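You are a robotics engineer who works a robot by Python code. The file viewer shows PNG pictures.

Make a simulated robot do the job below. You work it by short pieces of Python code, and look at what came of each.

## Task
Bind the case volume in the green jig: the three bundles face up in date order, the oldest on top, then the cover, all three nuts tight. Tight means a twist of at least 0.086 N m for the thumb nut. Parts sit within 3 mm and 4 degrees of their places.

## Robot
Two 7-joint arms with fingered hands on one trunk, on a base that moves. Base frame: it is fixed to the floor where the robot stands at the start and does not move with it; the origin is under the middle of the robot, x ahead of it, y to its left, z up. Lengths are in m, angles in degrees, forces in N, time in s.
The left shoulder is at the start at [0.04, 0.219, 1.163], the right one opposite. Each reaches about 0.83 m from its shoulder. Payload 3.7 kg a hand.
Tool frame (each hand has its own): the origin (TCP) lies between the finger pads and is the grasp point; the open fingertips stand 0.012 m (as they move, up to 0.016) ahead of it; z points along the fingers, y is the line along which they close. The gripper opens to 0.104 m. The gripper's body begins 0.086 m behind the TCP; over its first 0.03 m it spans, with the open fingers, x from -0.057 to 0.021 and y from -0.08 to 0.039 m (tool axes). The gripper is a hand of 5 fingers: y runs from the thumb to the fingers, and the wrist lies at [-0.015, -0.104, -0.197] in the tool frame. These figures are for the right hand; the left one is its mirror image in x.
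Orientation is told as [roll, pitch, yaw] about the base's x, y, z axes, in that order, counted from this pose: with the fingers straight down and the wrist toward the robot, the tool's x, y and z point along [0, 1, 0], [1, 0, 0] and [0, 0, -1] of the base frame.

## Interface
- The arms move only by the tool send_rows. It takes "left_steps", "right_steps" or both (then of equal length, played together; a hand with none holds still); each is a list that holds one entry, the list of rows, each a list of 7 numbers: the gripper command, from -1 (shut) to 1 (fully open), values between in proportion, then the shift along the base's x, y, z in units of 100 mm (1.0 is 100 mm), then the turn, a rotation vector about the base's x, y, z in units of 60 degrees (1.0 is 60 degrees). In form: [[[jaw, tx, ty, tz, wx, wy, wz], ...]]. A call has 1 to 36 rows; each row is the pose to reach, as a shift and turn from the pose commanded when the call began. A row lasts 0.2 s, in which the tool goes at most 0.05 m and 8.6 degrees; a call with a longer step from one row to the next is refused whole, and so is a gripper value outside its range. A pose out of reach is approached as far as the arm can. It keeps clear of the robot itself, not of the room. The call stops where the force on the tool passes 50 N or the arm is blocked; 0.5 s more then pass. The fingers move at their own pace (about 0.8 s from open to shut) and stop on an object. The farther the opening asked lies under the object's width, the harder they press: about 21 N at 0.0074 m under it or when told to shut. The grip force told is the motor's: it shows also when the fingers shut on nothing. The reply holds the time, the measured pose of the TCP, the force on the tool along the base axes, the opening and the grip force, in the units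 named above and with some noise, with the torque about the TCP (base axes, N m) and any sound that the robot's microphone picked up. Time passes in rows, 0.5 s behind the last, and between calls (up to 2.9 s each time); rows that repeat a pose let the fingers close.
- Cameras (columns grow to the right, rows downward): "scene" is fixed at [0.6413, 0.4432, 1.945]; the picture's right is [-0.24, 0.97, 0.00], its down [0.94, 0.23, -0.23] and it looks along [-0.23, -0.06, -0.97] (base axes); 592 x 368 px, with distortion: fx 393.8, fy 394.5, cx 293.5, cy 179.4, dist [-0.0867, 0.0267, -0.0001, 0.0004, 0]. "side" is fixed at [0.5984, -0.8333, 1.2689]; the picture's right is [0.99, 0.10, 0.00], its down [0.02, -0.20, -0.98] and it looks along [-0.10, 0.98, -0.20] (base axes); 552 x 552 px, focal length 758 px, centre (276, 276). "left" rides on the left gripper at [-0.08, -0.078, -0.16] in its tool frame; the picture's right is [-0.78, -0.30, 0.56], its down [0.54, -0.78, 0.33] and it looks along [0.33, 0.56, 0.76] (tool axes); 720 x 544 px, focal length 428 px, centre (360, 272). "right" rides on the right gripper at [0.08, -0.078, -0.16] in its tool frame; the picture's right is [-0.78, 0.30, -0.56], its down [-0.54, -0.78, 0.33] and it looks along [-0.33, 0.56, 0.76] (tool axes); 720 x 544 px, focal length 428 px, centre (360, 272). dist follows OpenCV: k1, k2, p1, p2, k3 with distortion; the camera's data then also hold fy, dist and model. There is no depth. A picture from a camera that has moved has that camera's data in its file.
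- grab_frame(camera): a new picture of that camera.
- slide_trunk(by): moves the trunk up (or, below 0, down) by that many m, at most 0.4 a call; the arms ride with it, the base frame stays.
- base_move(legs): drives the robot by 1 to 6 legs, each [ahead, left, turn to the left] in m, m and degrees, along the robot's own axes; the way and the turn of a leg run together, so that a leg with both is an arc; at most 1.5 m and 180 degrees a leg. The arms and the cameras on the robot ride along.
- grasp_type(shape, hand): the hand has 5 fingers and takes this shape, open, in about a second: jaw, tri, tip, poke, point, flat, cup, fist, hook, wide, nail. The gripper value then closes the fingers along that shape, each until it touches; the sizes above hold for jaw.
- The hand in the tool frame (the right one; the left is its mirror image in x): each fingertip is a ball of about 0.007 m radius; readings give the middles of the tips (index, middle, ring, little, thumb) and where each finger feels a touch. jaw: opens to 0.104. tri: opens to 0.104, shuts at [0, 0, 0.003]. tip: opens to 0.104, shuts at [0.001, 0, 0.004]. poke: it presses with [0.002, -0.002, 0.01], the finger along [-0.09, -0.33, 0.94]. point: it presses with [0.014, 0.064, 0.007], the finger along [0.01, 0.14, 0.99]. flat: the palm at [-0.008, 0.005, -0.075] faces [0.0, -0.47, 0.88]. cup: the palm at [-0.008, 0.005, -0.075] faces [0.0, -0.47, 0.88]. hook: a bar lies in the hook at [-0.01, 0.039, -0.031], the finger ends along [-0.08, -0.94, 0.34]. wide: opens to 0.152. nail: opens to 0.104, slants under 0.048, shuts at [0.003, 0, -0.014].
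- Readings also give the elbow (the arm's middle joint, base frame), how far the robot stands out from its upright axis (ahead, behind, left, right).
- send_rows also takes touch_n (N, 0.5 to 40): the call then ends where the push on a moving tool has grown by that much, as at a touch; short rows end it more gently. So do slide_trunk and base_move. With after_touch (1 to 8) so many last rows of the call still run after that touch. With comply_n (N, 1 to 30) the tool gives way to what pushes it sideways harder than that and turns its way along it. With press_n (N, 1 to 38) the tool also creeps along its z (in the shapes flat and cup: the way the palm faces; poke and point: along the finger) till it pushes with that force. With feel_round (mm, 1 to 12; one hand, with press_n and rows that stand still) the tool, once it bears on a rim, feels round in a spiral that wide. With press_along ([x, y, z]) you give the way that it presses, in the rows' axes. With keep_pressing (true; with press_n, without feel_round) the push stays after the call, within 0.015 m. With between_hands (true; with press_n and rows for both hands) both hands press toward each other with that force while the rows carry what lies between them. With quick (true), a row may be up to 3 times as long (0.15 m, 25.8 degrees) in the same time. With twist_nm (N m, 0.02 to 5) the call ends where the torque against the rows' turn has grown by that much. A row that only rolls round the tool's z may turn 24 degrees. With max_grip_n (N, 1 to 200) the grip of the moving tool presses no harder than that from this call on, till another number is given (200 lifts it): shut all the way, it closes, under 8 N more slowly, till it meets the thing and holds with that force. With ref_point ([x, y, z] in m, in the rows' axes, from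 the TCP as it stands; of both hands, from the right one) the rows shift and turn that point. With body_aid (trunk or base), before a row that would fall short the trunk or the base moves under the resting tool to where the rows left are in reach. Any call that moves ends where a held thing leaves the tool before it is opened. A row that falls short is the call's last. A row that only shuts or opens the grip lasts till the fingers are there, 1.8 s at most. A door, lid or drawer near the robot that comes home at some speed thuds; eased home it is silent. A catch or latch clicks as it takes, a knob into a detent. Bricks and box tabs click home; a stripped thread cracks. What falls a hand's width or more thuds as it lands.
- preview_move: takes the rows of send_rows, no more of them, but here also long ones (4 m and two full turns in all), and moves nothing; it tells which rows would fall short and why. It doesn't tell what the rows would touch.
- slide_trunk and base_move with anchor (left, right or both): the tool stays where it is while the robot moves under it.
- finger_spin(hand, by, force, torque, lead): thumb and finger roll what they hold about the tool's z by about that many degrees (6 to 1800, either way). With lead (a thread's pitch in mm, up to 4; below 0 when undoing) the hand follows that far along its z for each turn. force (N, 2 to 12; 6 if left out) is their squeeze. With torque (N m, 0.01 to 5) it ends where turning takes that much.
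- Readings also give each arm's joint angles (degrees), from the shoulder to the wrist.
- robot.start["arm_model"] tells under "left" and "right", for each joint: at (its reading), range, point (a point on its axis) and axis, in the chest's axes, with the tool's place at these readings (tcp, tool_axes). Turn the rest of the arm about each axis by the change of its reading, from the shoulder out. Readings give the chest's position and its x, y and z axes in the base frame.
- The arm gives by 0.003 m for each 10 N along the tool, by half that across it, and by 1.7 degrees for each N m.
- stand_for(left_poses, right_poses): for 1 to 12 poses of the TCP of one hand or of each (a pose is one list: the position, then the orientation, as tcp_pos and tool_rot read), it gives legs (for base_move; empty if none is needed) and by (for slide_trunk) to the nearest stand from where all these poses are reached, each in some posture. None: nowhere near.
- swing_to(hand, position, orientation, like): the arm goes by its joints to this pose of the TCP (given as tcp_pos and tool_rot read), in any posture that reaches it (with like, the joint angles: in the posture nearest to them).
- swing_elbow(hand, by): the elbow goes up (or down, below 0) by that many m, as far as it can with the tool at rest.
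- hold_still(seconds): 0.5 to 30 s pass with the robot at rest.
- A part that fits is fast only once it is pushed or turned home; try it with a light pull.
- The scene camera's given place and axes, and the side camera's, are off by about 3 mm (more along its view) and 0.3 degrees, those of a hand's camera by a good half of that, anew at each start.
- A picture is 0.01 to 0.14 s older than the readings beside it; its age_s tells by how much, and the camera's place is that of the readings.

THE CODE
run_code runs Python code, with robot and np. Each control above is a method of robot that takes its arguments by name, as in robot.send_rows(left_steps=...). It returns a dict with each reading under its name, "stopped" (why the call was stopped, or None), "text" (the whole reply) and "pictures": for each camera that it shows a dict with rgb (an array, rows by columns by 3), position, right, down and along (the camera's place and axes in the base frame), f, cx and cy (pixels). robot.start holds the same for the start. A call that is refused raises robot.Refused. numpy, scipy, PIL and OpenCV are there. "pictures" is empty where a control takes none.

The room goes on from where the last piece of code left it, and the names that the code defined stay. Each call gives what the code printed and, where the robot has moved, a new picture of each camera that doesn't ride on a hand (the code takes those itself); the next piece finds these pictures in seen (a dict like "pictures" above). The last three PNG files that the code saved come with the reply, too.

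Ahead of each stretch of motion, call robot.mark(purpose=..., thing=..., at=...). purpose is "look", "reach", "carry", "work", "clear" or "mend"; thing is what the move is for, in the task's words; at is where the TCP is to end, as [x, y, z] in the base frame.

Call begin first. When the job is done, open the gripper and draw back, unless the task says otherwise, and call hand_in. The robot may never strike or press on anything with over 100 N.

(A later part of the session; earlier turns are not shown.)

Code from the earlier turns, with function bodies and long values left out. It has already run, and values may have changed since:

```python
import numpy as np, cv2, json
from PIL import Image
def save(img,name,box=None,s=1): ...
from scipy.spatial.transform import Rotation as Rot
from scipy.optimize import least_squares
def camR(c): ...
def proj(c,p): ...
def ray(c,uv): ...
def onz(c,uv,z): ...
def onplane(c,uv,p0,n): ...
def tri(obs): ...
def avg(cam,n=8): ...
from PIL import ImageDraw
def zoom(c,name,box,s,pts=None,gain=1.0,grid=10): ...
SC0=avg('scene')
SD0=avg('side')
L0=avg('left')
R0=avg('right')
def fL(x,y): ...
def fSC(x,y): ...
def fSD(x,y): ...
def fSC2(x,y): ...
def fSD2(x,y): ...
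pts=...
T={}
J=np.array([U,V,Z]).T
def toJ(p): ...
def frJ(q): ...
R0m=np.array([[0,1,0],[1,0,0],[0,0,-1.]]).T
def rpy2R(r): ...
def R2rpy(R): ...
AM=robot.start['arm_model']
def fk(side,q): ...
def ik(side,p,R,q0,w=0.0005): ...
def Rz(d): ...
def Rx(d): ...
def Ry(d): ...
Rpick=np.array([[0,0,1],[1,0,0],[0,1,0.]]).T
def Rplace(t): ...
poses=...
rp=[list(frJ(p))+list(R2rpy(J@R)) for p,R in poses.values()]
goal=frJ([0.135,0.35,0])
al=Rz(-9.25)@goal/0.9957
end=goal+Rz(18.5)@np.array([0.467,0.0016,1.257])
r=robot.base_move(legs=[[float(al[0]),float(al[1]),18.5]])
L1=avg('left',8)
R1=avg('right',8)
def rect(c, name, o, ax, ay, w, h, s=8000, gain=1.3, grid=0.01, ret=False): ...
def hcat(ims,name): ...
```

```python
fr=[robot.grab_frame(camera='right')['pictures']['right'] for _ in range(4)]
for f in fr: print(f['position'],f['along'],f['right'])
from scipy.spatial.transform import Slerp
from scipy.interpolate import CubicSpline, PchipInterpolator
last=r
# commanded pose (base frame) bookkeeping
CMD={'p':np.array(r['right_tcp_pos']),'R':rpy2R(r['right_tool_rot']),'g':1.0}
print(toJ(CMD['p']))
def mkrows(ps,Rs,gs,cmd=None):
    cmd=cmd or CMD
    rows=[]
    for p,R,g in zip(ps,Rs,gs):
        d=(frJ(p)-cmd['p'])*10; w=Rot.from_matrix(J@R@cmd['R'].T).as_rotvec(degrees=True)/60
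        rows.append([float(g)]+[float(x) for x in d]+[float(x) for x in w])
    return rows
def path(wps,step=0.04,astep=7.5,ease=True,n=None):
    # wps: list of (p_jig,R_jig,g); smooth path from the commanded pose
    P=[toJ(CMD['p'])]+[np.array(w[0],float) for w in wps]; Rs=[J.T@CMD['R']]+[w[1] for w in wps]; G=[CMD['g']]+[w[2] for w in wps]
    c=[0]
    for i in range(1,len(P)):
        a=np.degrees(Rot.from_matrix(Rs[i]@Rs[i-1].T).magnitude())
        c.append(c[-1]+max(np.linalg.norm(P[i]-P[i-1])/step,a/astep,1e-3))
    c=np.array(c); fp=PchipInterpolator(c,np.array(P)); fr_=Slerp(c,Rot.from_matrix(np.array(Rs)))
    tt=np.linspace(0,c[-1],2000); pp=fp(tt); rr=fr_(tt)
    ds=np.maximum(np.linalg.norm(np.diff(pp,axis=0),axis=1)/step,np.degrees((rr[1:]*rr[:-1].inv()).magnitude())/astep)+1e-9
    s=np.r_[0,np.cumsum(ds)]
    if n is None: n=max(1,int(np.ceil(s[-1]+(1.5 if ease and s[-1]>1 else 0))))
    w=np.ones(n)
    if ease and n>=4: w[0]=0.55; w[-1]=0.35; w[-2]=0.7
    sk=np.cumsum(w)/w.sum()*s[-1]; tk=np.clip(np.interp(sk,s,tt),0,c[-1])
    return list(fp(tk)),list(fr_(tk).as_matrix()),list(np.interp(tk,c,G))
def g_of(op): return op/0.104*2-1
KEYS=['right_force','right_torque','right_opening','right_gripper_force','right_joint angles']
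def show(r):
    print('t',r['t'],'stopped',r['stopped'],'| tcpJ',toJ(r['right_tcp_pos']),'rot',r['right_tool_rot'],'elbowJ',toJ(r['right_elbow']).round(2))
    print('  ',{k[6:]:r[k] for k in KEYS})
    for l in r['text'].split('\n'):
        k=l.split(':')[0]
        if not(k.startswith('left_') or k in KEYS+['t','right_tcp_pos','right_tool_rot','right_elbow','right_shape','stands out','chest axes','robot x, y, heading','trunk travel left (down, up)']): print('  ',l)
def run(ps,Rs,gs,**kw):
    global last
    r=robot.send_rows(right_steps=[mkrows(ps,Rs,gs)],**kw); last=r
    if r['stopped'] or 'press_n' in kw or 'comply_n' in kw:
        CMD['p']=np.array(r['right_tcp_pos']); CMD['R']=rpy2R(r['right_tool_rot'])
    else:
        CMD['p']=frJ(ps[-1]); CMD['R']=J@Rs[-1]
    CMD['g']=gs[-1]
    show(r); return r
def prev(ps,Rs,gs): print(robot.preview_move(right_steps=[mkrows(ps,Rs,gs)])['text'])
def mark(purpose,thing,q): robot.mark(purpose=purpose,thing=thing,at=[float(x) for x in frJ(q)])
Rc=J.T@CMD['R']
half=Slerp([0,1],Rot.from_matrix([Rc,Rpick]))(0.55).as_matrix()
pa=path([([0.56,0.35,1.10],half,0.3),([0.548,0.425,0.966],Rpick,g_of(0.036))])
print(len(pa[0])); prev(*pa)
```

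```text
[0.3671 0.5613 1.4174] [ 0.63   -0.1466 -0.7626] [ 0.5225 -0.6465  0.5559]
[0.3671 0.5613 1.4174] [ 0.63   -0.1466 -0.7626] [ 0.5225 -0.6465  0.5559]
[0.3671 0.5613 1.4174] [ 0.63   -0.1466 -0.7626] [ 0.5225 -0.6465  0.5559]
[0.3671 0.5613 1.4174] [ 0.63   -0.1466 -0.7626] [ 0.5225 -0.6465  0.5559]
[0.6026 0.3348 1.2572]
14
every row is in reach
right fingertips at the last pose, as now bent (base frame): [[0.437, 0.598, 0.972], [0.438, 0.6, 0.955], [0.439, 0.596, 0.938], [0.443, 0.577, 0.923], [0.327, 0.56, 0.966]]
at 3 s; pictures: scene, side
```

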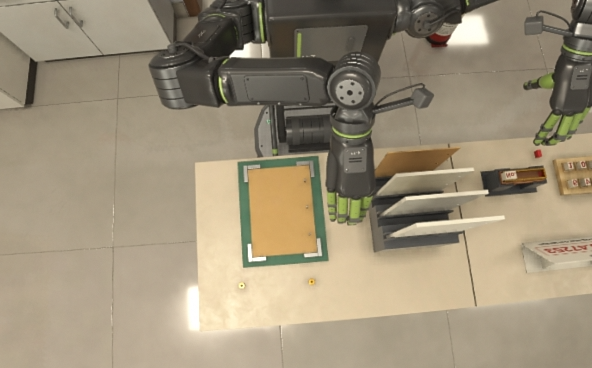

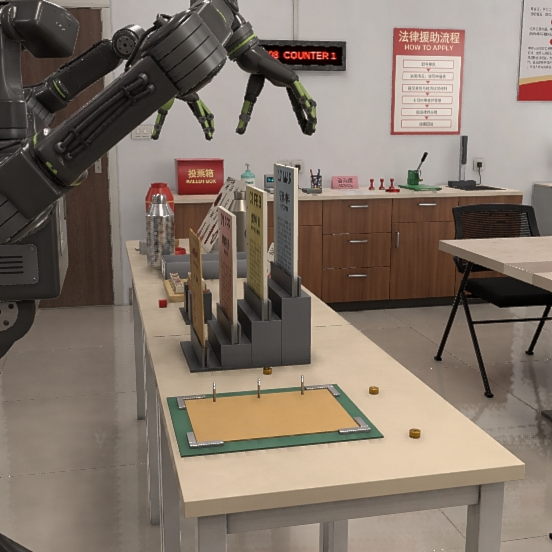

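```python
HP=np.array([[0.08,-0.078,-0.16],[0.11,-0.078,-0.16],[0.024,0.074,0.011],[0.024,-0.068,0.011],[-0.058,0.074,0.0],[-0.058,-0.068,0.0],[-0.015,-0.104,-0.197]])
mx=[((R@HP.T).T+p) for p,R in zip(pa[0],pa[1])]
print([ (round(m[:,1].max(),3),round(m[:,2].min(),3)) for m in mx])
assert max(m[:,1].max() for m in mx)<0.45
mark('reach','the 09 APR bundle',[0.549,0.497,0.966])
r=run(*pa)
R2=avg('right',6); SC2=avg('scene',6); SD2=avg('side',6)
zoom(R2,'a.png',(0,0,720,544),1.8,grid=50); zoom(SC2,'b.png',(250,90,520,270),5)
```

```text
[(np.float64(0.434), np.float64(1.236)), (np.float64(0.413), np.float64(1.211)), (np.float64(0.392), np.float64(1.182)), (np.float64(0.371), np.float64(1.153)), (np.float64(0.368), np.float64(1.123)), (np.float64(0.371), np.float64(1.095)), (np.float64(0.373), np.float64(1.066)), (np.float64(0.376), np.float64(1.039)), (np.float64(0.383), np.float64(1.011)), (np.float64(0.394), np.float64(0.985)), (np.float64(0.406), np.float64(0.959)), (np.float64(0.42), np.float64(0.934)), (np.float64(0.431), np.float64(0.916)), (np.float64(0.436), np.float64(0.908))]
t 6.7 stopped None | tcpJ [0.5472 0.4253 0.968 ] rot [89.8, -0.1, 18.3] elbowJ [ 0.28 -0.01  0.89]
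   {'force': [0.0, 0.9, 0.4], 'torque': [0.01, -0.02, 0.02], 'opening': 0.0361, 'gripper_force': 0.1, 'joint angles': [18.9, 26.5, -50.7, 116.1, -164.8, 16.0, -73.5]}
   right_fingertips: [[0.0059, 0.0244, 0.0034], [-0.0109, 0.0249, 0.0036], [-0.0274, 0.0264, 0.0006], [-0.0418, 0.0275, -0.0122], [0.0004, -0.0256, 0.0026]]
   right joints allow a turn about the tool's z of: [360.0, -130.0]
   chest position: [0.0214, 0.3665, 1.1635]
at 7 s; pictures: scene, side, a.png, b.png
```

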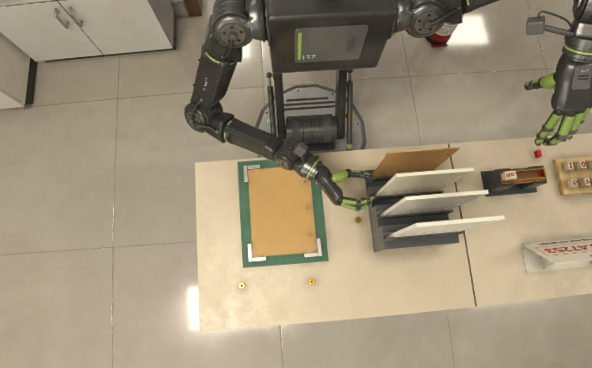

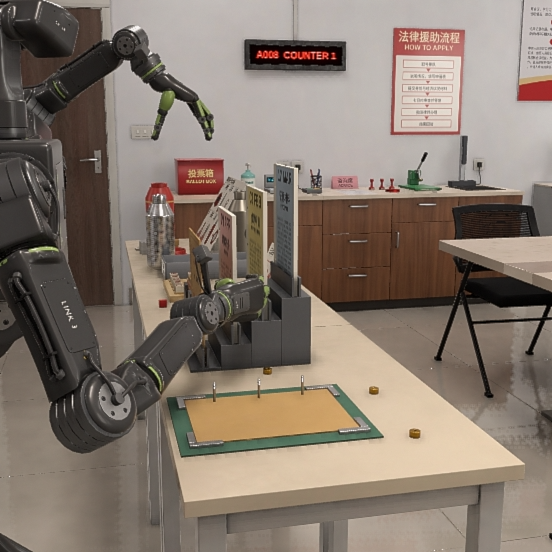

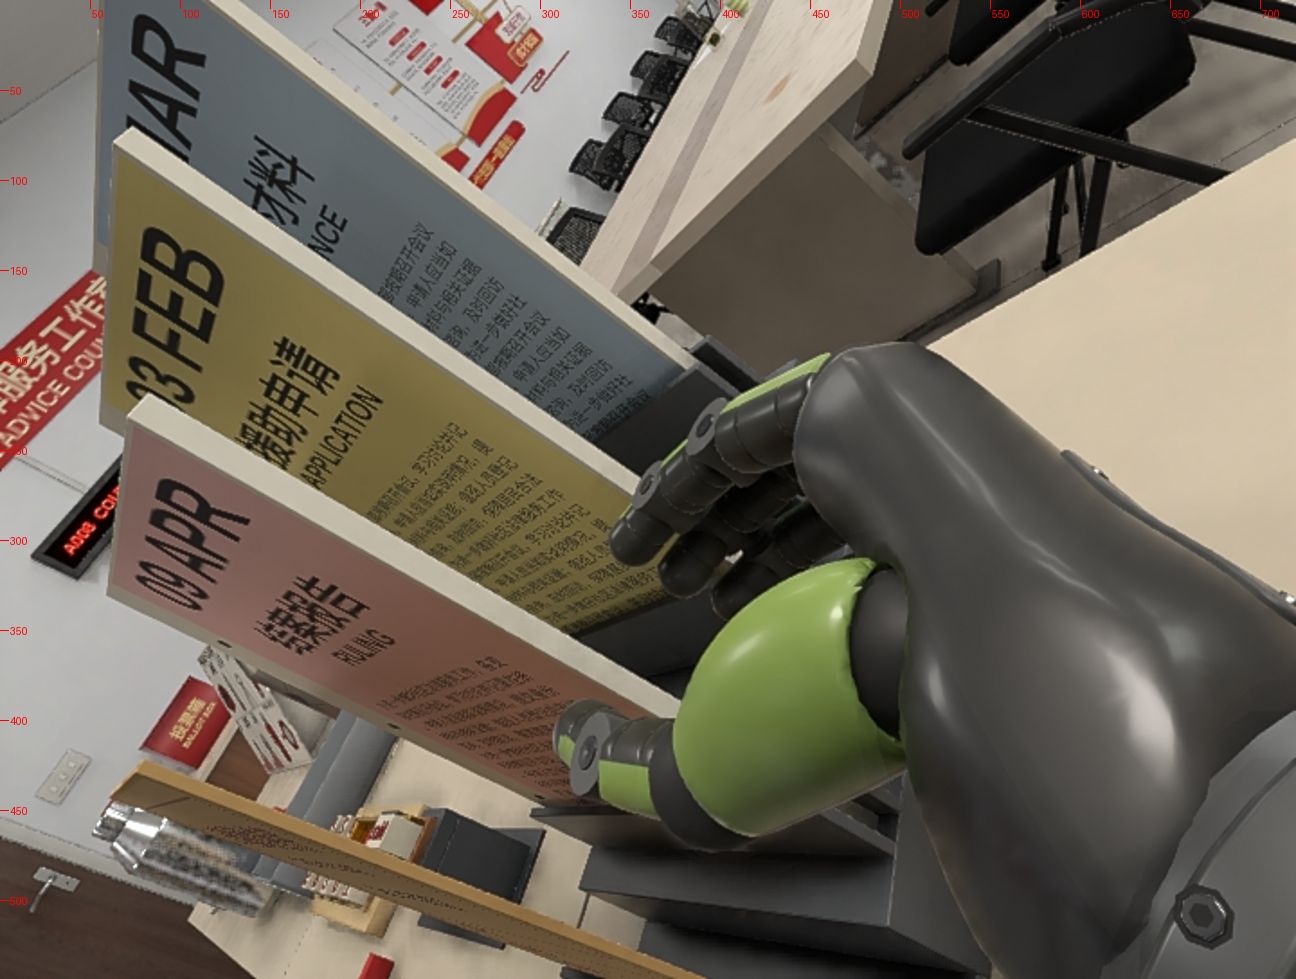

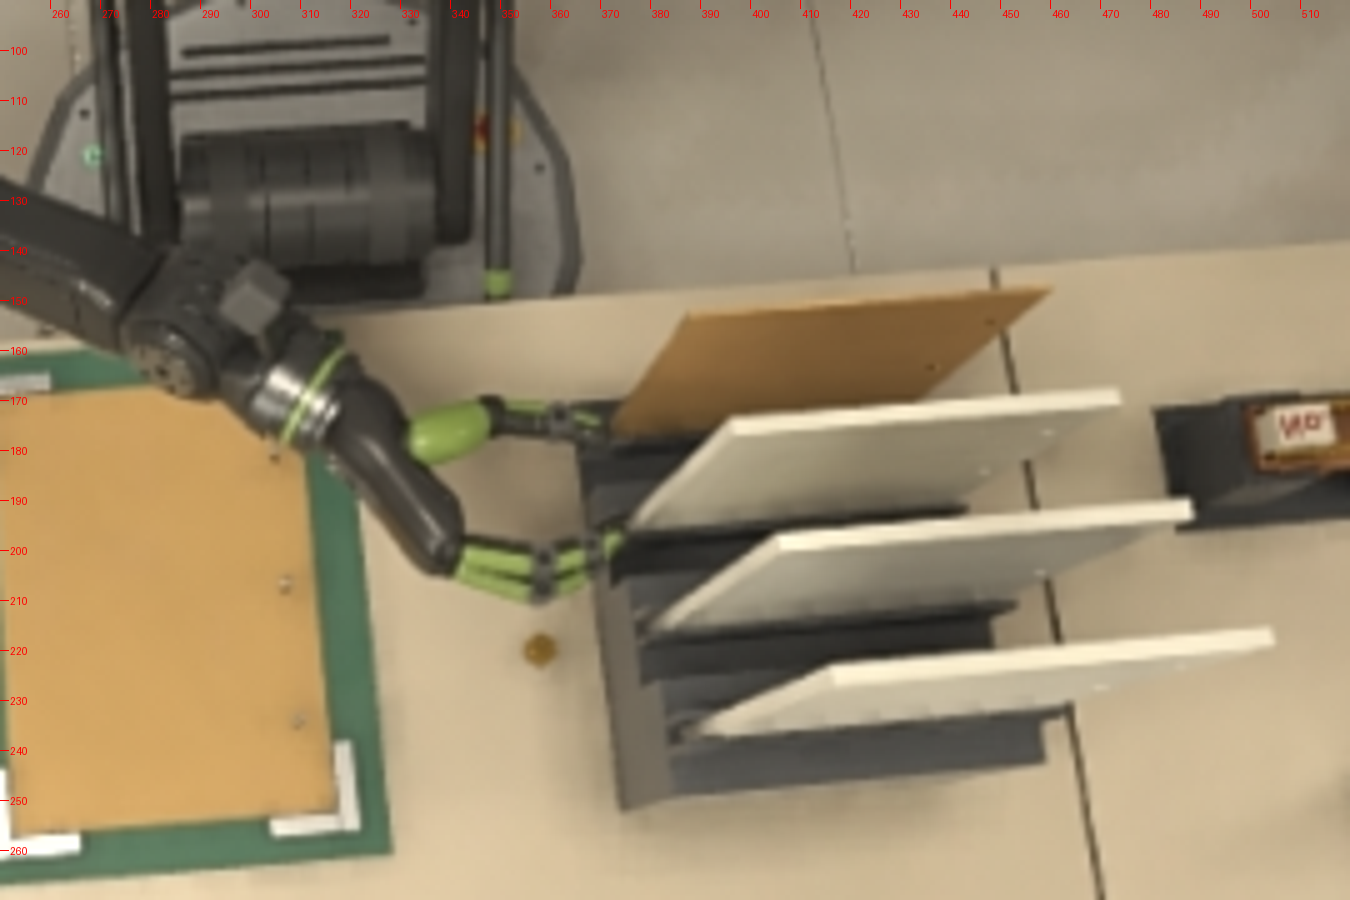

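```python
from scipy.ndimage import map_coordinates
import itertools
CAL={k:np.zeros(6) for k in ['scene','side','left','right']}
def cal(c,kind,x=None):
    x=CAL[kind] if x is None else x
    M=camR(c); d=dict(c)
    d['position']=np.array(c['position'])+M.T@x[:3]
    M2=Rot.from_rotvec(x[3:]).as_matrix()@M
    d['right'],d['down'],d['along']=M2
    return d
def pj(c,q): return proj(c,np.atleast_2d(q)@J.T)
# box = (centre, R, half) in jig frame
def box_edges(b):
    c,R,h=b; E=[]
    for ax in range(3):
        o=[i for i in range(3) if i!=ax]
        for s1 in (-1,1):
            for s2 in (-1,1):
                a=np.zeros(3); a[o[0]]=s1; a[o[1]]=s2; a[ax]=-1; e=a.copy(); e[ax]=1
                E.append((a,e))
    return E
BE=box_edges((0,0,0))
def occluded(cp,Pq,boxes,eps=3e-4):
    occ=np.zeros(len(Pq),bool)
    for c,R,h in boxes:
        o=(cp-c)@R; d=(Pq-cp)@R; hh=np.maximum(h-eps,1e-4)
        with np.errstate(divide='ignore',invalid='ignore'):
            t1=(-hh-o)/d; t2=(hh-o)/d
        tn=np.minimum(t1,t2).max(1); tf=np.maximum(t1,t2).min(1)
        occ|=(tn<tf)&(tn<0.9995)&(tf>0)
    return occ
def find_edge(img,uv,n,rng=2.5):
    s=np.arange(-rng-1,rng+1.01,0.25); t=np.array([-n[1],n[0]])
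    acc=0
    for k in (-1.5,-0.75,0,0.75,1.5):
        xy=uv[None]+s[:,None]*n+k*t-0.5
        acc=acc+np.stack([map_coordinates(img[...,ch],[xy[:,1],xy[:,0]],order=1,mode='nearest') for ch in range(3)],1)
    acc/=5
    g=np.linalg.norm(acc[4:]-acc[:-4],axis=1); sc=s[2:-2]
    i=int(np.argmax(g))
    if i<2 or i>len(g)-3 or g[i]<12: return None
    lo=i; hi=i
    while lo>0 and g[lo-1]>0.5*g[i] and i-lo<5: lo-=1
    while hi<len(g)-1 and g[hi+1]>0.5*g[i] and hi-i<5: hi+=1
    w=g[lo:hi+1]-0.45*g[i]
    return float((sc[lo:hi+1]*w).sum()/w.sum())
def measure(c,boxes,name,edges,rng=2.5,mask=None,sp=6,extra=()):
    # returns list of (name, local coords, measured uv, normal)
    img=c['rgb'].astype(float); H,W=img.shape[:2]; cp=toJ(c['position']); out=[]
    cc,R,h=boxes[name]
    for a,e in edges:
        a=np.array(a,float); e=np.array(e,float)
        ts=np.linspace(0,1,400); loc=a+ts[:,None]*(e-a); Pq=cc+(loc*h)@R.T
        dep=(Pq-cp)@toJ(c['along'])
        uv=pj(c,Pq); sl=np.r_[0,np.cumsum(np.linalg.norm(np.diff(uv,axis=0),axis=1))]
        if sl[-1]<12 or dep.min()<0.02: continue
        idx=np.searchsorted(sl,np.arange(4,sl[-1]-4,sp)); idx=idx[(idx>0)&(idx<399)]
        if len(idx)==0: continue
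        oc=occluded(cp,Pq[idx],list(boxes.values())+list(extra))
        for i,o in zip(idx,oc):
            u=uv[i]
            if o or u[0]<5 or u[1]<5 or u[0]>W-5 or u[1]>H-5: continue
            if mask is not None and mask[int(u[1]),int(u[0])]: continue
            t=uv[i+1]-uv[i-1]; t/=np.linalg.norm(t); n=np.array([t[1],-t[0]])
            s=find_edge(img,u,n,rng)
            if s is not None: out.append((name,loc[i],u+s*n,n))
    return out
def polymask(shape,polys):
    m=np.zeros(shape[:2],np.uint8)
    for p in polys: cv2.fillPoly(m,[np.array(p,np.int32)],1)
    return m.astype(bool)
# point observations for a first adjustment
OBS=[]
for k,o in pts.items():
    for c,uv in o:
        if k.startswith(('mat','brd','p1','p2','p3','nut')): OBS.append((k,c,'left' if c is L0 else 'scene' if c is SC0 else 'side',uv))
fR=lambda x,y:(150+x/7,320+y/7); fR2=lambda x,y:(x/4.5,140+y/4.5); f18=lambda x,y:(x/1.8,y/1.8)
OBS+=[('mat_farL',R1,'right',fR(397,181)),('brd_farL',R1,'right',fR(474,372)),('nutB',R1,'right',fR(746,72)),('nutA',R1,'right',fR2(408,1115)),('p3bot',R1,'right',fR(428,649)),('p2bot',R1,'right',fR(219,1070)),('p3top',R1,'right',fR(490,633)),('p2top',R1,'right',fR(273,1075)),('nutC',R1,'right',f18(642,699)),('mat_farR',R1,'right',f18(617,748))]
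for k in ['pink_R','pink_L','yel_R','yel_L','blu_R','blu_L']:
    for c,uv in pts[k]: OBS.append((k,c,'scene' if c is SC0 else 'side',uv))
OBS+=[('blu_R',R1,'right',fR2(619,89)),('yel_R',R1,'right',fR2(287,587)),('pink_R',R2,'right',f18(138.5,402.5)),('yel_R',R2,'right',f18(124,135)),('blu_L',L1,'left',f18(729,168)),('yel_L',L1,'left',f18(835,320)),('pink_L',L1,'left',f18(941,469.5))]
names=sorted({o[0] for o in OBS}); kinds=list(CAL)
SIG={'scene':[.003,.003,.005]+[.0052]*3,'side':[.003,.003,.005]+[.0052]*3,'left':[.0017,.0017,.003]+[.003]*3,'right':[.0017,.0017,.003]+[.003]*3}
def f(x):
    r=[]
    for k,c,kd,uv in OBS:
        i=kinds.index(kd); j=names.index(k)
        r+=list((pj(cal(c,kd,x[6*i:6*i+6]),x[24+3*j:27+3*j])[0]-uv)/0.4)
    for i,kd in enumerate(kinds): r+=list(x[6*i:6*i+6]/np.array(SIG[kd])*1.5)
    return np.array(r)
x0=np.r_[np.zeros(24),np.concatenate([toJ(T[k]) for k in names])]
s=least_squares(f,x0,loss='soft_l1',x_scale=0.001)
for i,kd in enumerate(kinds): CAL[kd]=s.x[6*i:6*i+6]; print(kd,CAL[kd])
TP={k:s.x[24+3*j:27+3*j] for j,k in enumerate(names)}
for k in names: print(k,TP[k],[ (o[2][:2],(s.fun[2*n:2*n+2]*0.4).round(1).tolist()) for n,o in enumerate(OBS) if o[0]==k])
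```

```text
scene [-0.     -0.0002 -0.001  -0.0017  0.0013  0.0025]
side [ 0.0003 -0.0001 -0.0016  0.0001 -0.0022 -0.0018]
left [ 0.0004 -0.0001  0.0018 -0.0009  0.0013 -0.0007]
right [-0.      0.0006  0.0008  0.0043 -0.0005 -0.0023]
blu_L [0.6746 0.6466 1.1801] [('sc', [0.2, 0.1]), ('si', [-0.2, 0.1]), ('le', [0.1, -0.0])]
blu_R [0.6741 0.4644 1.18  ] [('sc', [-0.0, -0.1]), ('si', [-0.1, 0.2]), ('ri', [0.0, -0.1])]
brd_farL [0.6897 0.289  0.7884] [('le', [0.1, 0.3]), ('sc', [-0.5, -0.2]), ('si', [0.1, -0.1]), ('ri', [0.1, -0.3])]
brd_farR [0.6908 0.102  0.787 ] [('le', [0.0, -0.2]), ('sc', [0.3, 0.4]), ('si', [-0.3, 0.1])]
brd_nearL [0.4278 0.2895 0.7879] [('le', [-0.3, -0.1]), ('sc', [-0.3, -0.3]), ('si', [-0.2, 0.1])]
brd_nearR [0.4274 0.1023 0.7894] [('le', [0.1, 0.1]), ('sc', [0.1, -0.2]), ('si', [0.3, -0.0])]
mat_farL [0.7177 0.3203 0.7848] [('le', [-0.0, 0.3]), ('sc', [-0.1, 0.2]), ('si', [0.1, -0.0]), ('ri', [0.1, 0.1])]
mat_farR [0.7181 0.0718 0.784 ] [('le', [-0.0, 0.3]), ('sc', [0.0, 0.3]), ('si', [0.3, -0.1]), ('ri', [0.1, 0.5])]
mat_nearL [0.3991 0.3203 0.7846] [('le', [-0.2, -0.1]), ('sc', [-0.2, -0.0]), ('si', [-0.4, 0.1])]
mat_nearR [0.3993 0.0717 0.7841] [('le', [-0.1, -0.1]), ('sc', [0.1, 0.1]), ('si', [-0.3, 0.0])]
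nutA [0.6062 0.4188 0.7919] [('le', [-0.4, -0.0]), ('sc', [0.0, -0.3]), ('si', [0.1, 0.2]), ('ri', [0.0, 0.2])]
nutB [0.7721 0.2665 0.7921] [('le', [-0.0, -0.2]), ('sc', [0.1, -0.1]), ('si', [-0.1, 0.1]), ('ri', [-0.0, -0.1])]
nutC [0.7679 0.0668 0.7919] [('le', [-0.3, -0.1]), ('sc', [0.1, -0.1]), ('si', [0.0, 0.1]), ('ri', [0.1, 0.2])]
p1bot [0.4787 0.2717 0.7882] [('le', [-0.0, -0.0]), ('si', [-0.0, 0.0])]
p1top [0.4795 0.2721 0.824 ] [('le', [0.1, 0.1]), ('si', [0.2, -0.1])]
p2bot [0.5586 0.272  0.7882] [('le', [0.2, 0.1]), ('si', [0.1, -0.1]), ('ri', [0.0, -0.1])]
p2top [0.5587 0.2718 0.8249] [('le', [0.1, -0.3]), ('si', [0.0, -0.1]), ('ri', [-0.3, 0.0])]
p3bot [0.6384 0.2719 0.7881] [('le', [0.3, 0.3]), ('si', [-0.0, -0.1]), ('ri', [0.2, -0.2])]
p3top [0.6383 0.2717 0.8243] [('le', [0.2, -0.5]), ('si', [0.1, -0.2]), ('ri', [-0.6, -0.0])]
pink_L [0.551  0.6464 1.0905] [('sc', [0.1, 0.2]), ('si', [0.2, -0.2]), ('le', [0.1, 0.1])]
pink_R [0.5507 0.4638 1.0905] [('sc', [-0.0, 0.2]), ('si', [-0.0, 0.1]), ('ri', [-0.0, 0.0])]
yel_L [0.6125 0.6468 1.1349] [('sc', [-0.0, -0.1]), ('si', [0.0, 0.0]), ('le', [-0.0, 0.0])]
yel_R [0.6124 0.4642 1.1351] [('sc', [-0.0, -0.2]), ('si', [0.2, -0.1]), ('ri', [0.1, -0.0]), ('ri', [-0.0, 0.1])]
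at 7 s; pictures: none, as the robot has not moved
```

```python
ZT=0.782
def rv(v): return Rot.from_rotvec(v).as_matrix()
# plate local axes: x = up the page, y = toward the holes, z = out of the printed face
Rup=np.array([[0,0,1],[0,1,0],[-1,0,0.]]).T
PAR=dict(cu=0.5586,cv=0.196,yaw=0.,ma=0.1595,mb=0.1245,zm=0.7845,ba=0.1315,bb=0.094,zb=0.788,W=0.091,H=0.1285,t=0.0035,tc=0.0012)
for nm,uu,zz,ln in [('pink',0.5515,0.962,0.006),('yel',0.6133,1.0065,0.006),('blu',0.675,1.0515,0.006),('cov',0.487,0.9165,0.025)]:
    PAR.update({nm+'u':uu,nm+'v':0.5553,nm+'z':zz,nm+'l':ln,nm+'y':0.})
def model(P):
    Rj=rv([0,0,P['yaw']]); B={}
    B['mat']=(np.array([P['cu'],P['cv'],P['zm']-0.0012]),Rj,np.array([P['ma'],P['mb'],0.0012]))
    B['brd']=(np.array([P['cu'],P['cv'],P['zb']-0.0015]),Rj,np.array([P['ba'],P['bb'],0.0015]))
    for nm in ['pink','yel','blu','cov']:
        B[nm]=(np.array([P[nm+'u'],P[nm+'v'],P[nm+'z']]),rv([0,0,P[nm+'y']])@rv([0,-P[nm+'l'],0])@Rup,np.array([P['H'],P['W'],P['tc'] if nm=='cov' else P['t']]))
    return B
I3=np.eye(3)
RACK=[(np.array([0.491+0.062*i,0.5553,(0.782+0.823+0.045*i)/2]),I3,np.array([0.012,0.1,(0.823+0.045*i-0.782)/2+0.002])) for i in range(4)]+[(np.array([0.491+0.062*i,0.5553,(0.782+0.788+0.045*i)/2]),I3,np.array([0.031,0.1,(0.788+0.045*i-0.782)/2])) for i in range(4)]
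CORN=[(np.array([0.5586+a*0.118,0.196+b*0.08,0.787]),I3,np.array([0.03,0.03,0.004])) for a in(-1,1) for b in (-1,1)]
mL0=polymask((544,720),[[(0,330),(200,180),(370,215),(370,270),(290,320),(350,390),(450,490),(450,544),(0,544)]])
mL1=polymask((544,720),[[(0,330),(200,180),(370,215),(370,270),(290,320),(350,390),(450,490),(450,544),(0,544)]])
mR1=mL1[:,::-1].copy()
mR2=polymask((544,720),[[(720,330),(520,180),(430,190),(330,280),(335,320),(380,345),(365,390),(300,380),(300,445),(500,490),(520,544),(720,544)]])
mSC0=polymask((368,592),[[(0,0),(340,0),(340,150),(0,150)]])
VIEWS=[(L0,'left',mL0),(SC0,'scene',mSC0),(SD0,'side',None),(L1,'left',mL1),(R1,'right',mR1),(R2,'right',mR2)]
TOPE=[(a,e) for a,e in BE if a[2]==1 and e[2]==1]
LONG=[(a,e) for a,e in BE if a[2]==e[2]]
def sil_edges(b,c,edges):
    # only edges on the outline as seen from the camera
    cc,R,h=b; o=(toJ(c['position'])-cc)@R; out=[]
    for a,e in edges:
        vis=[(o[i]*a[i]>h[i]) for i in range(3) if a[i]==e[i]]
        if vis[0]!=vis[1]: out.append((a,e))
    return out
def gather(rng):
    B=model(PAR); M=[]
    for vi,(c,kd,m) in enumerate(VIEWS):
        cc=cal(c,kd)
        for nm in B:
            if nm in('mat','brd'):
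                if kd=='side': ed=[x for x in sil_edges(B[nm],cc,BE) if x[0][2]==x[1][2]] if nm=='mat' else []
                else: ed=TOPE
                o=measure(cc,B,nm,ed,rng,m,extra=RACK+(CORN if nm=='brd' else []))
            else:
                ed=LONG if (kd in('left','right') and nm!='cov') else sil_edges(B[nm],cc,LONG)
                o=measure(cc,B,nm,ed,rng,m,extra=RACK)
            if o: M.append((vi,nm,np.array([x[1] for x in o]),np.array([x[2] for x in o]),np.array([x[3] for x in o])))
    return M
keys=list(PAR); 
def unpack(x): return dict(zip(keys,x[24:24+len(keys)])),{kd:x[6*i:6*i+6] for i,kd in enumerate(kinds)}
def res(x,M,det=False):
    P,C=unpack(x); B=model(P); r=[]; cs=[cal(c,kd,C[kd]) for c,kd,m in VIEWS]
    for vi,nm,loc,uv,n in M:
        cc,R,h=B[nm]; r.append((((pj(cs[vi],cc+(loc*h)@R.T)-uv)*n).sum(1))/0.3)
    if det: return r
    for kd in kinds: r.append(C[kd]/np.array(SIG[kd])*4)
    r.append([(P['zb']-P['zm']-0.0035)/0.0003,(P['H']-0.1285)/0.00005,(P['tc']-0.0012)/0.0003])
    r.append([(P[b+'z']-P[a+'z']-0.045)/0.0001 for a,b in [('cov','pink'),('pink','yel'),('yel','blu')]])
    return np.concatenate(r)
for it,rng in enumerate([2.5,1.8,1.5]):
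    M=gather(rng); x0=np.r_[np.concatenate([CAL[k] for k in kinds]),[PAR[k] for k in keys]]
    s=least_squares(res,x0,args=(M,),loss='cauchy',x_scale=0.001,max_nfev=25)
    PAR,CAL=unpack(s.x)
print({k:round(float(v),4) for k,v in PAR.items()})
for k in kinds: print(k,CAL[k])
for (vi,nm,*_),r_ in zip(M,res(s.x,M,True)): print(vi,nm,len(r_),(np.median(np.abs(r_))*0.3).round(2),end=' | ')
```

```text
{'cu': 0.5582, 'cv': 0.1949, 'yaw': 0.0006, 'ma': 0.1602, 'mb': 0.125, 'zm': 0.7829, 'ba': 0.1314, 'bb': 0.0938, 'zb': 0.7881, 'W': 0.0911, 'H': 0.1285, 't': 0.004, 'tc': 0.0017, 'pinku': 0.5505, 'pinkv': 0.5549, 'pinkz': 0.9616, 'pinkl': 0.0003, 'pinky': 0.0016, 'yelu': 0.6125, 'yelv': 0.555, 'yelz': 1.0066, 'yell': 0.0002, 'yely': 0.002, 'bluu': 0.6746, 'bluv': 0.5551, 'bluz': 1.0516, 'blul': 0.0007, 'bluy': 0.0008, 'covu': 0.4856, 'covv': 0.5547, 'covz': 0.916, 'covl': 0.0219, 'covy': -0.0012}
scene [-0.0001  0.0002 -0.0029 -0.0021  0.002   0.0025]
side [-0.0001 -0.0024 -0.0064  0.0025 -0.0024 -0.001 ]
left [ 0.0019 -0.      0.001  -0.0018  0.002  -0.0005]
right [ 0.0006  0.0004  0.0009  0.0049 -0.0003 -0.0017]
0 mat 140 0.05 | 0 brd 68 0.06 | 1 mat 60 0.08 | 1 brd 32 0.09 | 1 pink 18 0.05 | 1 yel 22 0.1 | 1 blu 22 0.14 | 1 cov 20 0.74 | 2 mat 81 0.07 | 2 pink 27 0.13 | 2 yel 24 0.24 | 2 blu 34 0.13 | 2 cov 27 0.13 | 3 pink 87 0.1 | 3 yel 139 0.1 | 3 blu 70 0.12 | 3 cov 30 0.09 | 4 mat 62 0.06 | 4 brd 37 0.06 | 4 pink 6 0.16 | 4 yel 46 0.13 | 4 blu 81 0.04 | 5 pink 160 0.08 | 5 yel 130 0.06 | 5 blu 123 0.1 | 5 cov 94 0.16 |
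at 7 s; pictures: none, as the robot has not moved
```

```python
g0=g_of(0.036)
pa=path([([0.5505,0.494,0.9655],Rpick,g_of(0.028))],step=0.03)
ps,Rs,gs=pa
ps+= [ps[-1]]*2; Rs+=[Rs[-1]]*2; gs+=[-1,-1]
r=run(ps,Rs,gs)
R3=avg('right',4); SC3=avg('scene',4); SD3=avg('side',4)
zoom(R3,'a.png',(0,0,720,544),1.8,grid=50); zoom(SC3,'b.png',(320,130,480,250),8,gain=1.3)
```

```text
t 9.8 stopped None | tcpJ [0.5511 0.4951 0.9684] rot [89.8, -0.4, 18.3] elbowJ [0.27 0.08 0.86]
   {'force': [2.3, 1.8, -0.9], 'torque': [0.08, -0.19, 0.05], 'opening': 0.0036, 'gripper_force': 20.6, 'joint angles': [14.8, 9.6, -46.8, 109.4, -158.3, 21.7, -93.2]}
   right_mean force: [0.95, 0.48, 0.03]
   right_fingertips: [[0.0059, 0.0046, 0.003], [-0.0116, 0.0057, 0.0042], [-0.0271, 0.0076, -0.0005], [-0.0432, 0.0059, -0.012], [0.001, -0.0123, 0.002]]
   right_touch: [[0.0062, 0.0007, 0.0034], [-0.0105, 0.0015, 0.004], [-0.0264, 0.0016, 0.0004], [-0.0442, 0.002, -0.0116], [0.0017, -0.0066, 0.0018]]
   right joints allow a turn about the tool's z of: [80.0, -130.0]
   chest position: [0.0214, 0.3677, 1.1614]
at 10 s; pictures: scene, side, a.png, b.png
```

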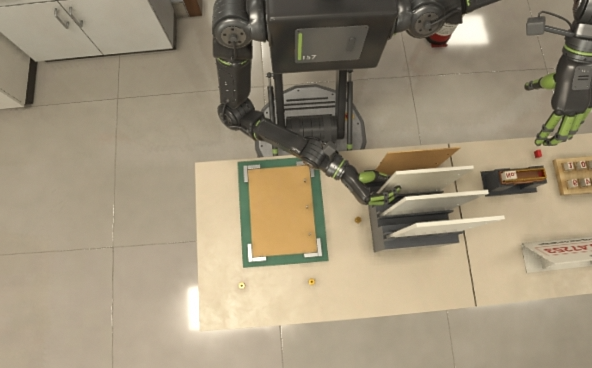

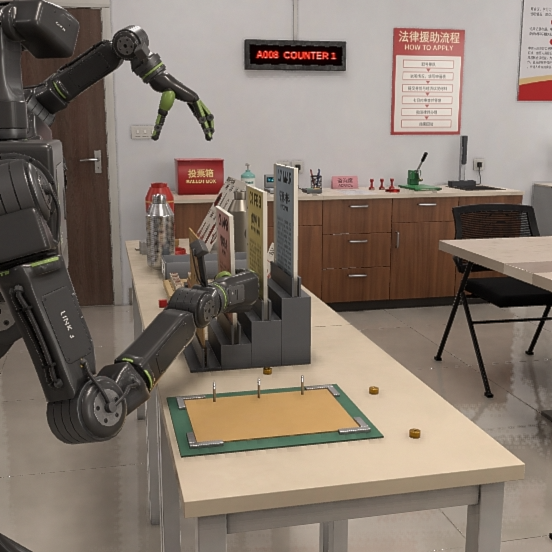

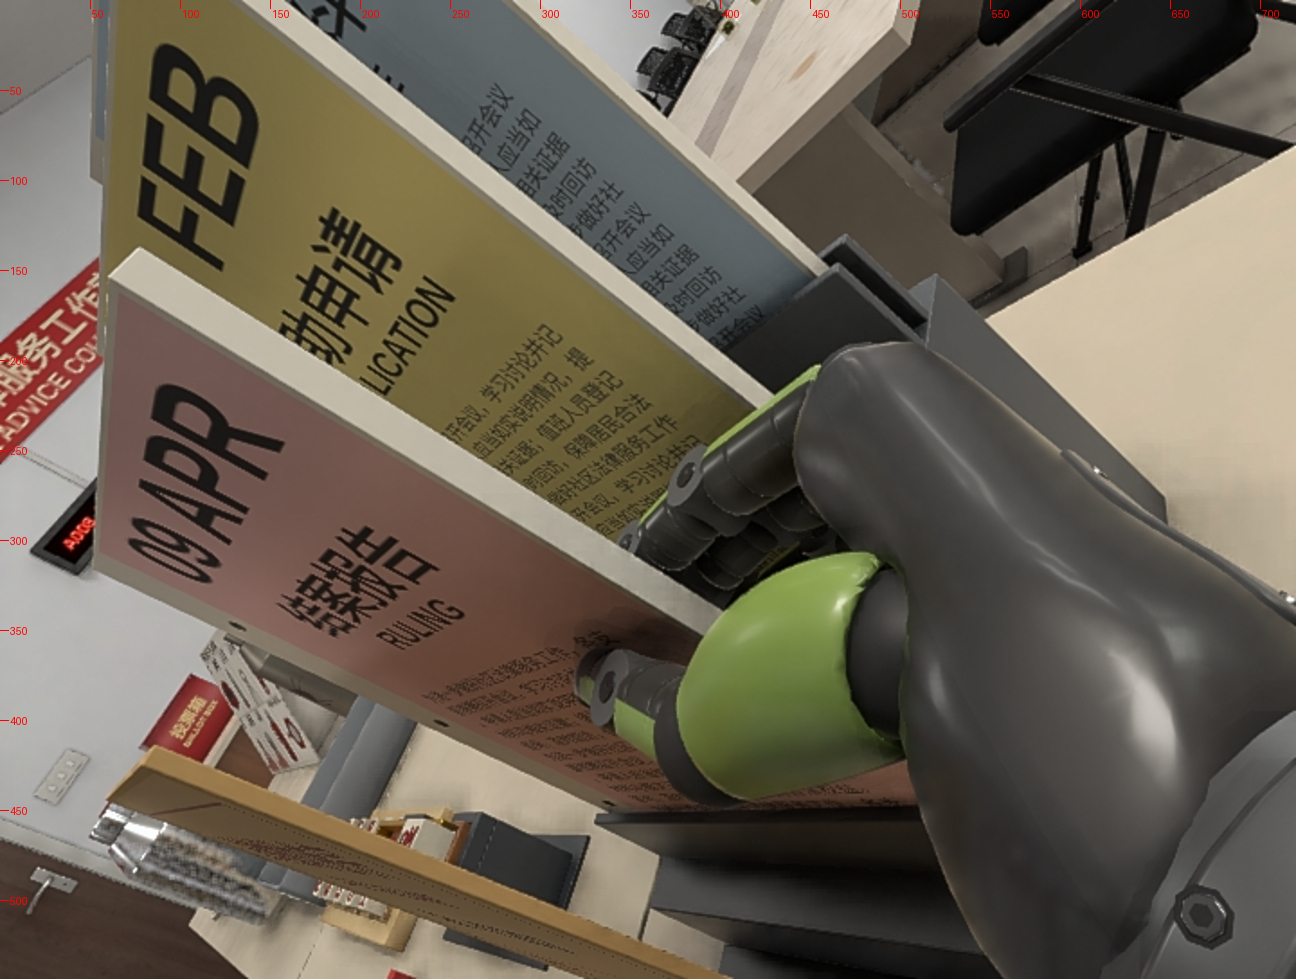

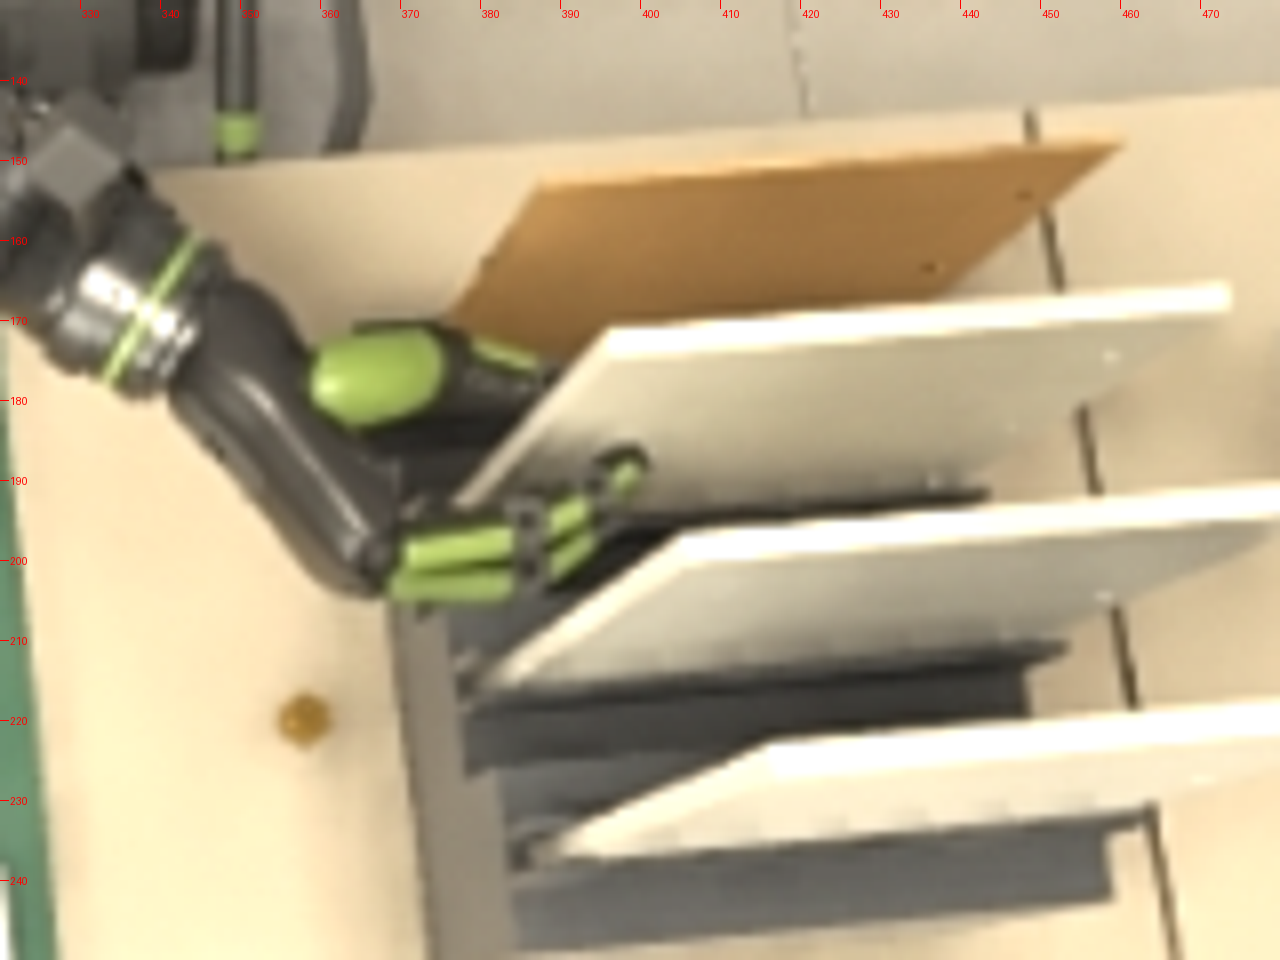

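```python
MOUNT_P=np.array([0.08,-0.078,-0.16])
def mount_est(lst):
    Rs=[];Ps=[]
    for c,rr in lst:
        Rt=rpy2R(rr['right_tool_rot']); Rs.append(Rt.T@camR(c).T); Ps.append(Rt.T@(np.array(c['position'])-rr['right_tcp_pos']))
    return Rot.from_matrix(np.array(Rs)).mean().as_matrix(),np.mean(Ps,0),np.array(Ps)
MLIST=[(R0,robot.start),(R3,last)]
MR,MP,_=mount_est(MLIST); print(MR.T,_)
def tool_of(c):
    Rt=camR(c).T@MR.T; p=np.array(c['position'])-Rt@MP
    return toJ(p),J.T@Rt
mR3=polymask((544,720),[[(720,330),(520,180),(440,190),(335,295),(385,345),(370,365),(335,350),(310,365),(320,410),(400,455),(495,445),(520,544),(720,544)]])
def fit_plate(b,views,rngs=(6,3,1.8),extra=(),thin=False,verbose=True,prior=0.02):
    c0,Ro,h=b
    for rng in rngs:
        M=[]
        for c,kd,m in views:
            cc=cal(c,kd); bb=(c0,Ro,h)
            ed=LONG if kd in('left','right') else sil_edges(bb,cc,LONG)
            o=measure(cc,{'p':bb},'p',ed,rng if kd in('left','right') else min(rng,2.5),m,sp=5,extra=extra)
            if o: M.append((cc,np.array([x[1] for x in o]),np.array([x[2] for x in o]),np.array([x[3] for x in o])))
        def f(x,det=False):
            R=rv(x[3:])@Ro
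            r=[((pj(cc,c0+x[:3]+(loc*h)@R.T)-uv)*n).sum(1)/0.3 for cc,loc,uv,n in M]
            return r if det else np.concatenate(r+[x/prior])
        s=least_squares(f,np.zeros(6),loss='cauchy',f_scale=max(1,rng/2),x_scale=0.001)
        c0=c0+s.x[:3]; Ro=rv(s.x[3:])@Ro
    if verbose: print('fit',[(len(r_),float((np.median(np.abs(r_))*0.3).round(2))) for r_ in f(s.x,True)])
    return (c0,Ro,h)
def in_tool(b,c):
    p,Rt=tool_of(c); return (Rt.T@(b[0]-p),Rt.T@b[1],b[2])
def from_tool(bt,p,Rt): return (p+Rt@bt[0],Rt@bt[1],bt[2])
NOM=Rpick.T@Rup
def tell(bt): print('plate in tool: centre',bt[0],'turn',Rot.from_matrix(bt[1]@NOM.T).as_rotvec(degrees=True).round(2))
def draw(c,kd,bs,name,box=None,s=2,gain=1.0,holes=True):
    cc=cal(c,kd); H,W=c['rgb'].shape[:2]; box=box or (0,0,W,H)
    zoom(c,name,box,s,gain=gain,grid=50 if box[2]-box[0]>250 else 10); im=Image.open(name); d=ImageDraw.Draw(im)
    for b in bs:
        for a,e in BE:
            loc=a+np.linspace(0,1,25)[:,None]*(e-a); uv=(pj(cc,b[0]+(loc*b[2])@b[1].T)-box[:2])*s
            for u in uv: d.ellipse([u[0]-1,u[1]-1,u[0]+1,u[1]+1],fill=(0,255,255))
        if holes:
            for x in (-0.08,0,0.08):
                u=(pj(cc,b[0]+b[1]@[x,0.076,b[2][2]])[0]-box[:2])*s; d.ellipse([u[0]-1.5,u[1]-1.5,u[0]+1.5,u[1]+1.5],fill=(255,0,0))
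    im.save(name)
B0=model(PAR)
b=B0['pink']; b=(b[0]+[-0.0025,0,0],rv([0,-0.015,0])@b[1],b[2])
b=fit_plate(b,[(R3,'right',mR3)],extra=RACK); BT=in_tool(b,R3); tell(BT)
mark('carry','the 09 APR bundle',[0.558,0.135,0.86])
pa=path([([0.5505,0.494,1.0105],Rpick,-1)],step=0.015)
ps,Rs,gs=pa; ps+=[ps[-1]]*2; Rs+=[Rs[-1]]*2; gs+=[-1,-1]
r=run(ps,Rs,gs)
R4=avg('right',4); MLIST.append((R4,r))
b=fit_plate(from_tool(BT,*tool_of(R4)),[(R4,'right',mR3)],extra=RACK); BT4=in_tool(b,R4); tell(BT4)
draw(R4,'right',[b],'a.png',s=1.8)
```

```text
[[-0.7762  0.2967 -0.5563]
 [-0.5346 -0.7775  0.3313]
 [-0.3342  0.5546  0.7621]] [[ 0.0804 -0.0773 -0.1606]
 [ 0.079  -0.0781 -0.1594]]
fit [(223, 0.05)]
plate in tool: centre [-0.0059 -0.0033  0.0632] turn [ 0.58  0.28 -0.88]
t 11.3 stopped None | tcpJ [0.5512 0.4951 1.01  ] rot [89.5, -0.4, 18.2] elbowJ [0.28 0.09 0.86]
   {'force': [0.9, 1.0, -2.9], 'torque': [-0.07, -0.3, -0.05], 'opening': 0.002, 'gripper_force': 21.7, 'joint angles': [17.0, 7.2, -44.6, 114.6, -159.1, 30.5, -91.6]}
   right_mean force: [1.35, 0.77, -3.16]
   right_fingertips: [[0.0043, 0.0052, 0.0025], [-0.0103, 0.0051, 0.0037], [-0.0272, 0.0059, 0.0002], [-0.0429, 0.0049, -0.0119], [0.0, -0.012, 0.0032]]
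   right_touch: [[0.0038, 0.0005, 0.0033], [-0.0112, 0.0012, 0.0034], [-0.0267, 0.0012, -0.0005], [-0.0429, 0.0002, -0.0116], [-0.0001, -0.0068, 0.0032]]
   right joints allow a turn about the tool's z of: [60.0, -130.0]
   chest position: [0.0214, 0.3677, 1.1614]
fit [(136, 0.19)]
plate in tool: centre [-0.0051 -0.0008  0.0633] turn [ 1.51 -1.34 -1.38]
at 11 s; pictures: scene, side, a.png
```

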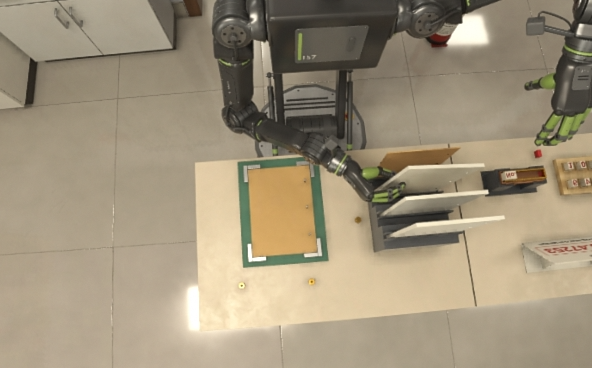

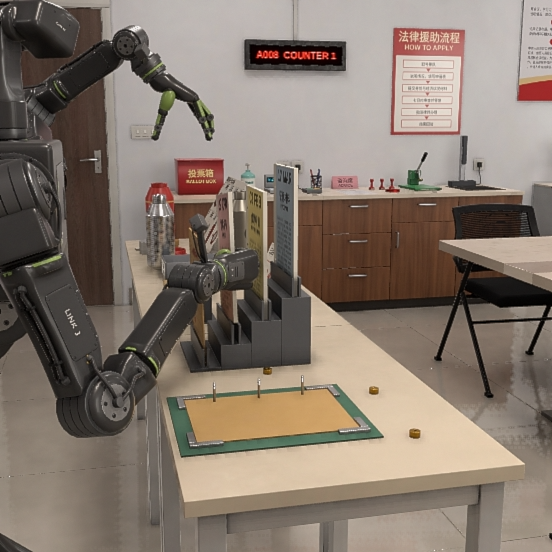

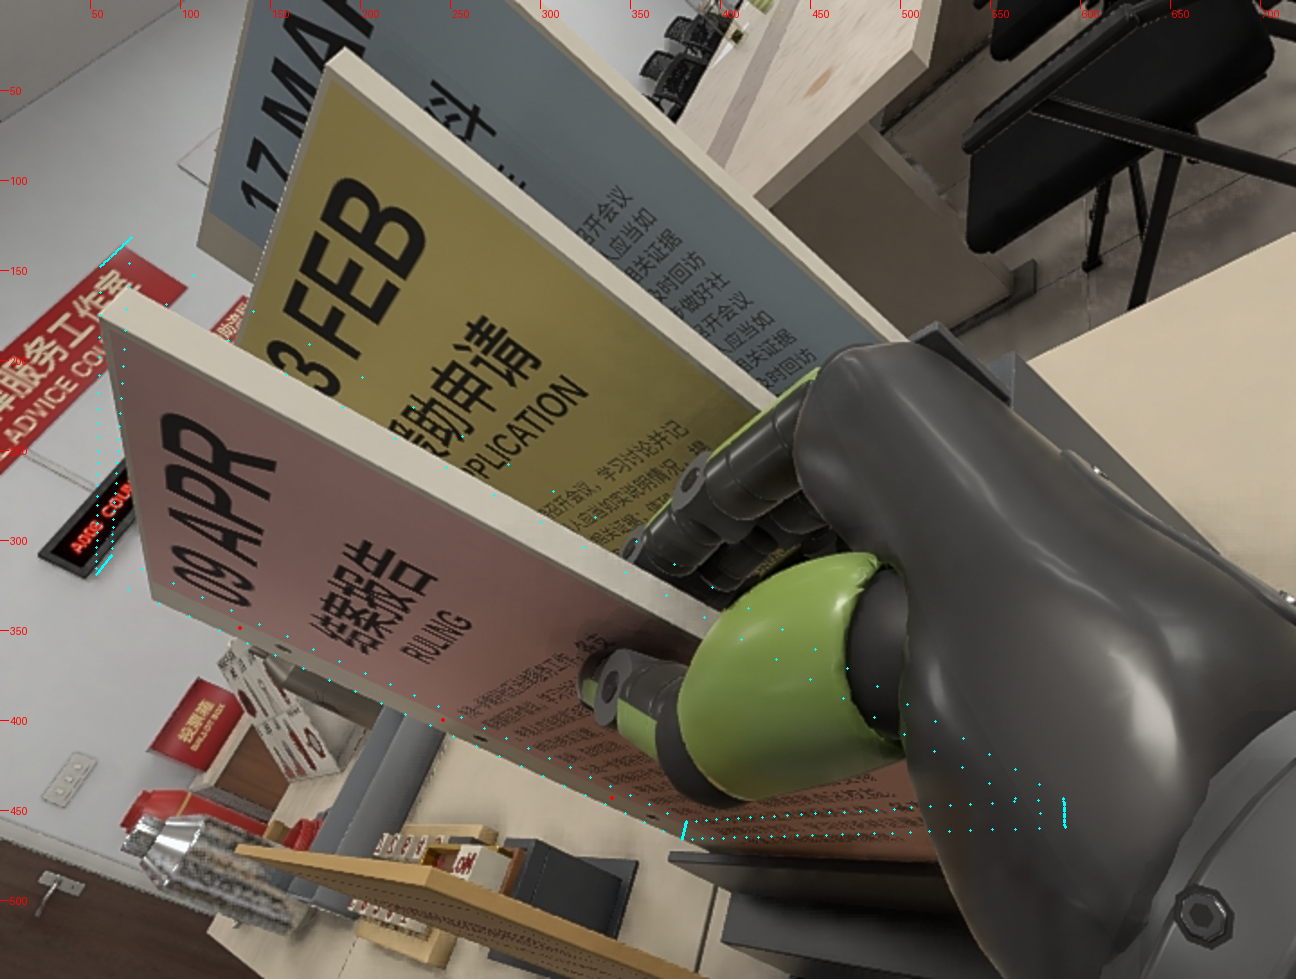

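```python
def pnp(b,c,kd,obs):
    c0,Ro,h=b; cc=cal(c,kd)
    def f(x): return np.concatenate([(pj(cc,c0+x[:3]+rv(x[3:])@Ro@np.array(l))[0]-uv) for l,uv in obs]+[x*3])
    s=least_squares(f,np.zeros(6),x_scale=0.001); return (c0+s.x[:3],rv(s.x[3:])@Ro,h)
obs=[([0.1285,-0.091,0.004],f18(101,314)),([0.1285,-0.091,-0.004],f18(129,286)),([0.1285,0.091,0.004],f18(152,598)),([0.08,0.076,0.004],f18(283,648)),([0,0.076,0.004],f18(481,738)),([-0.08,0.076,0.004],f18(653,817))]
b=pnp(from_tool(BT,*tool_of(R4)),R4,'right',obs)
b=fit_plate(b,[(R4,'right',mR3)],rngs=(3,1.8),extra=RACK); BT4=in_tool(b,R4); tell(BT4)
R5=avg('right',4)
b5=fit_plate(b,[(R5,'right',mR3)],extra=RACK); tell(in_tool(b5,R5))
for sx in(-1,1):
    for sy in (-1,1): print(sx,sy,b5[0]+b5[1]@[sx*0.1285,sy*0.091,0])
draw(R5,'right',[b5],'a.png',s=1.8)
SD5=avg('side',3); draw(SD5,'side',[b5],'b.png',box=(160,170,320,380),s=5)
```

```text
fit [(236, 0.07)]
plate in tool: centre [-0.0141 -0.0034  0.0617] turn [-0.18 -6.51 -0.24]
fit [(236, 0.07)]
plate in tool: centre [-0.0141 -0.0034  0.0618] turn [-0.18 -6.51 -0.24]
-1 -1 [0.5499 0.4494 0.8805]
-1 1 [0.5514 0.63   0.8583]
1 -1 [0.5469 0.4807 1.1355]
1 1 [0.5484 0.6614 1.1134]
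at 11 s; pictures: a.png, b.png
```

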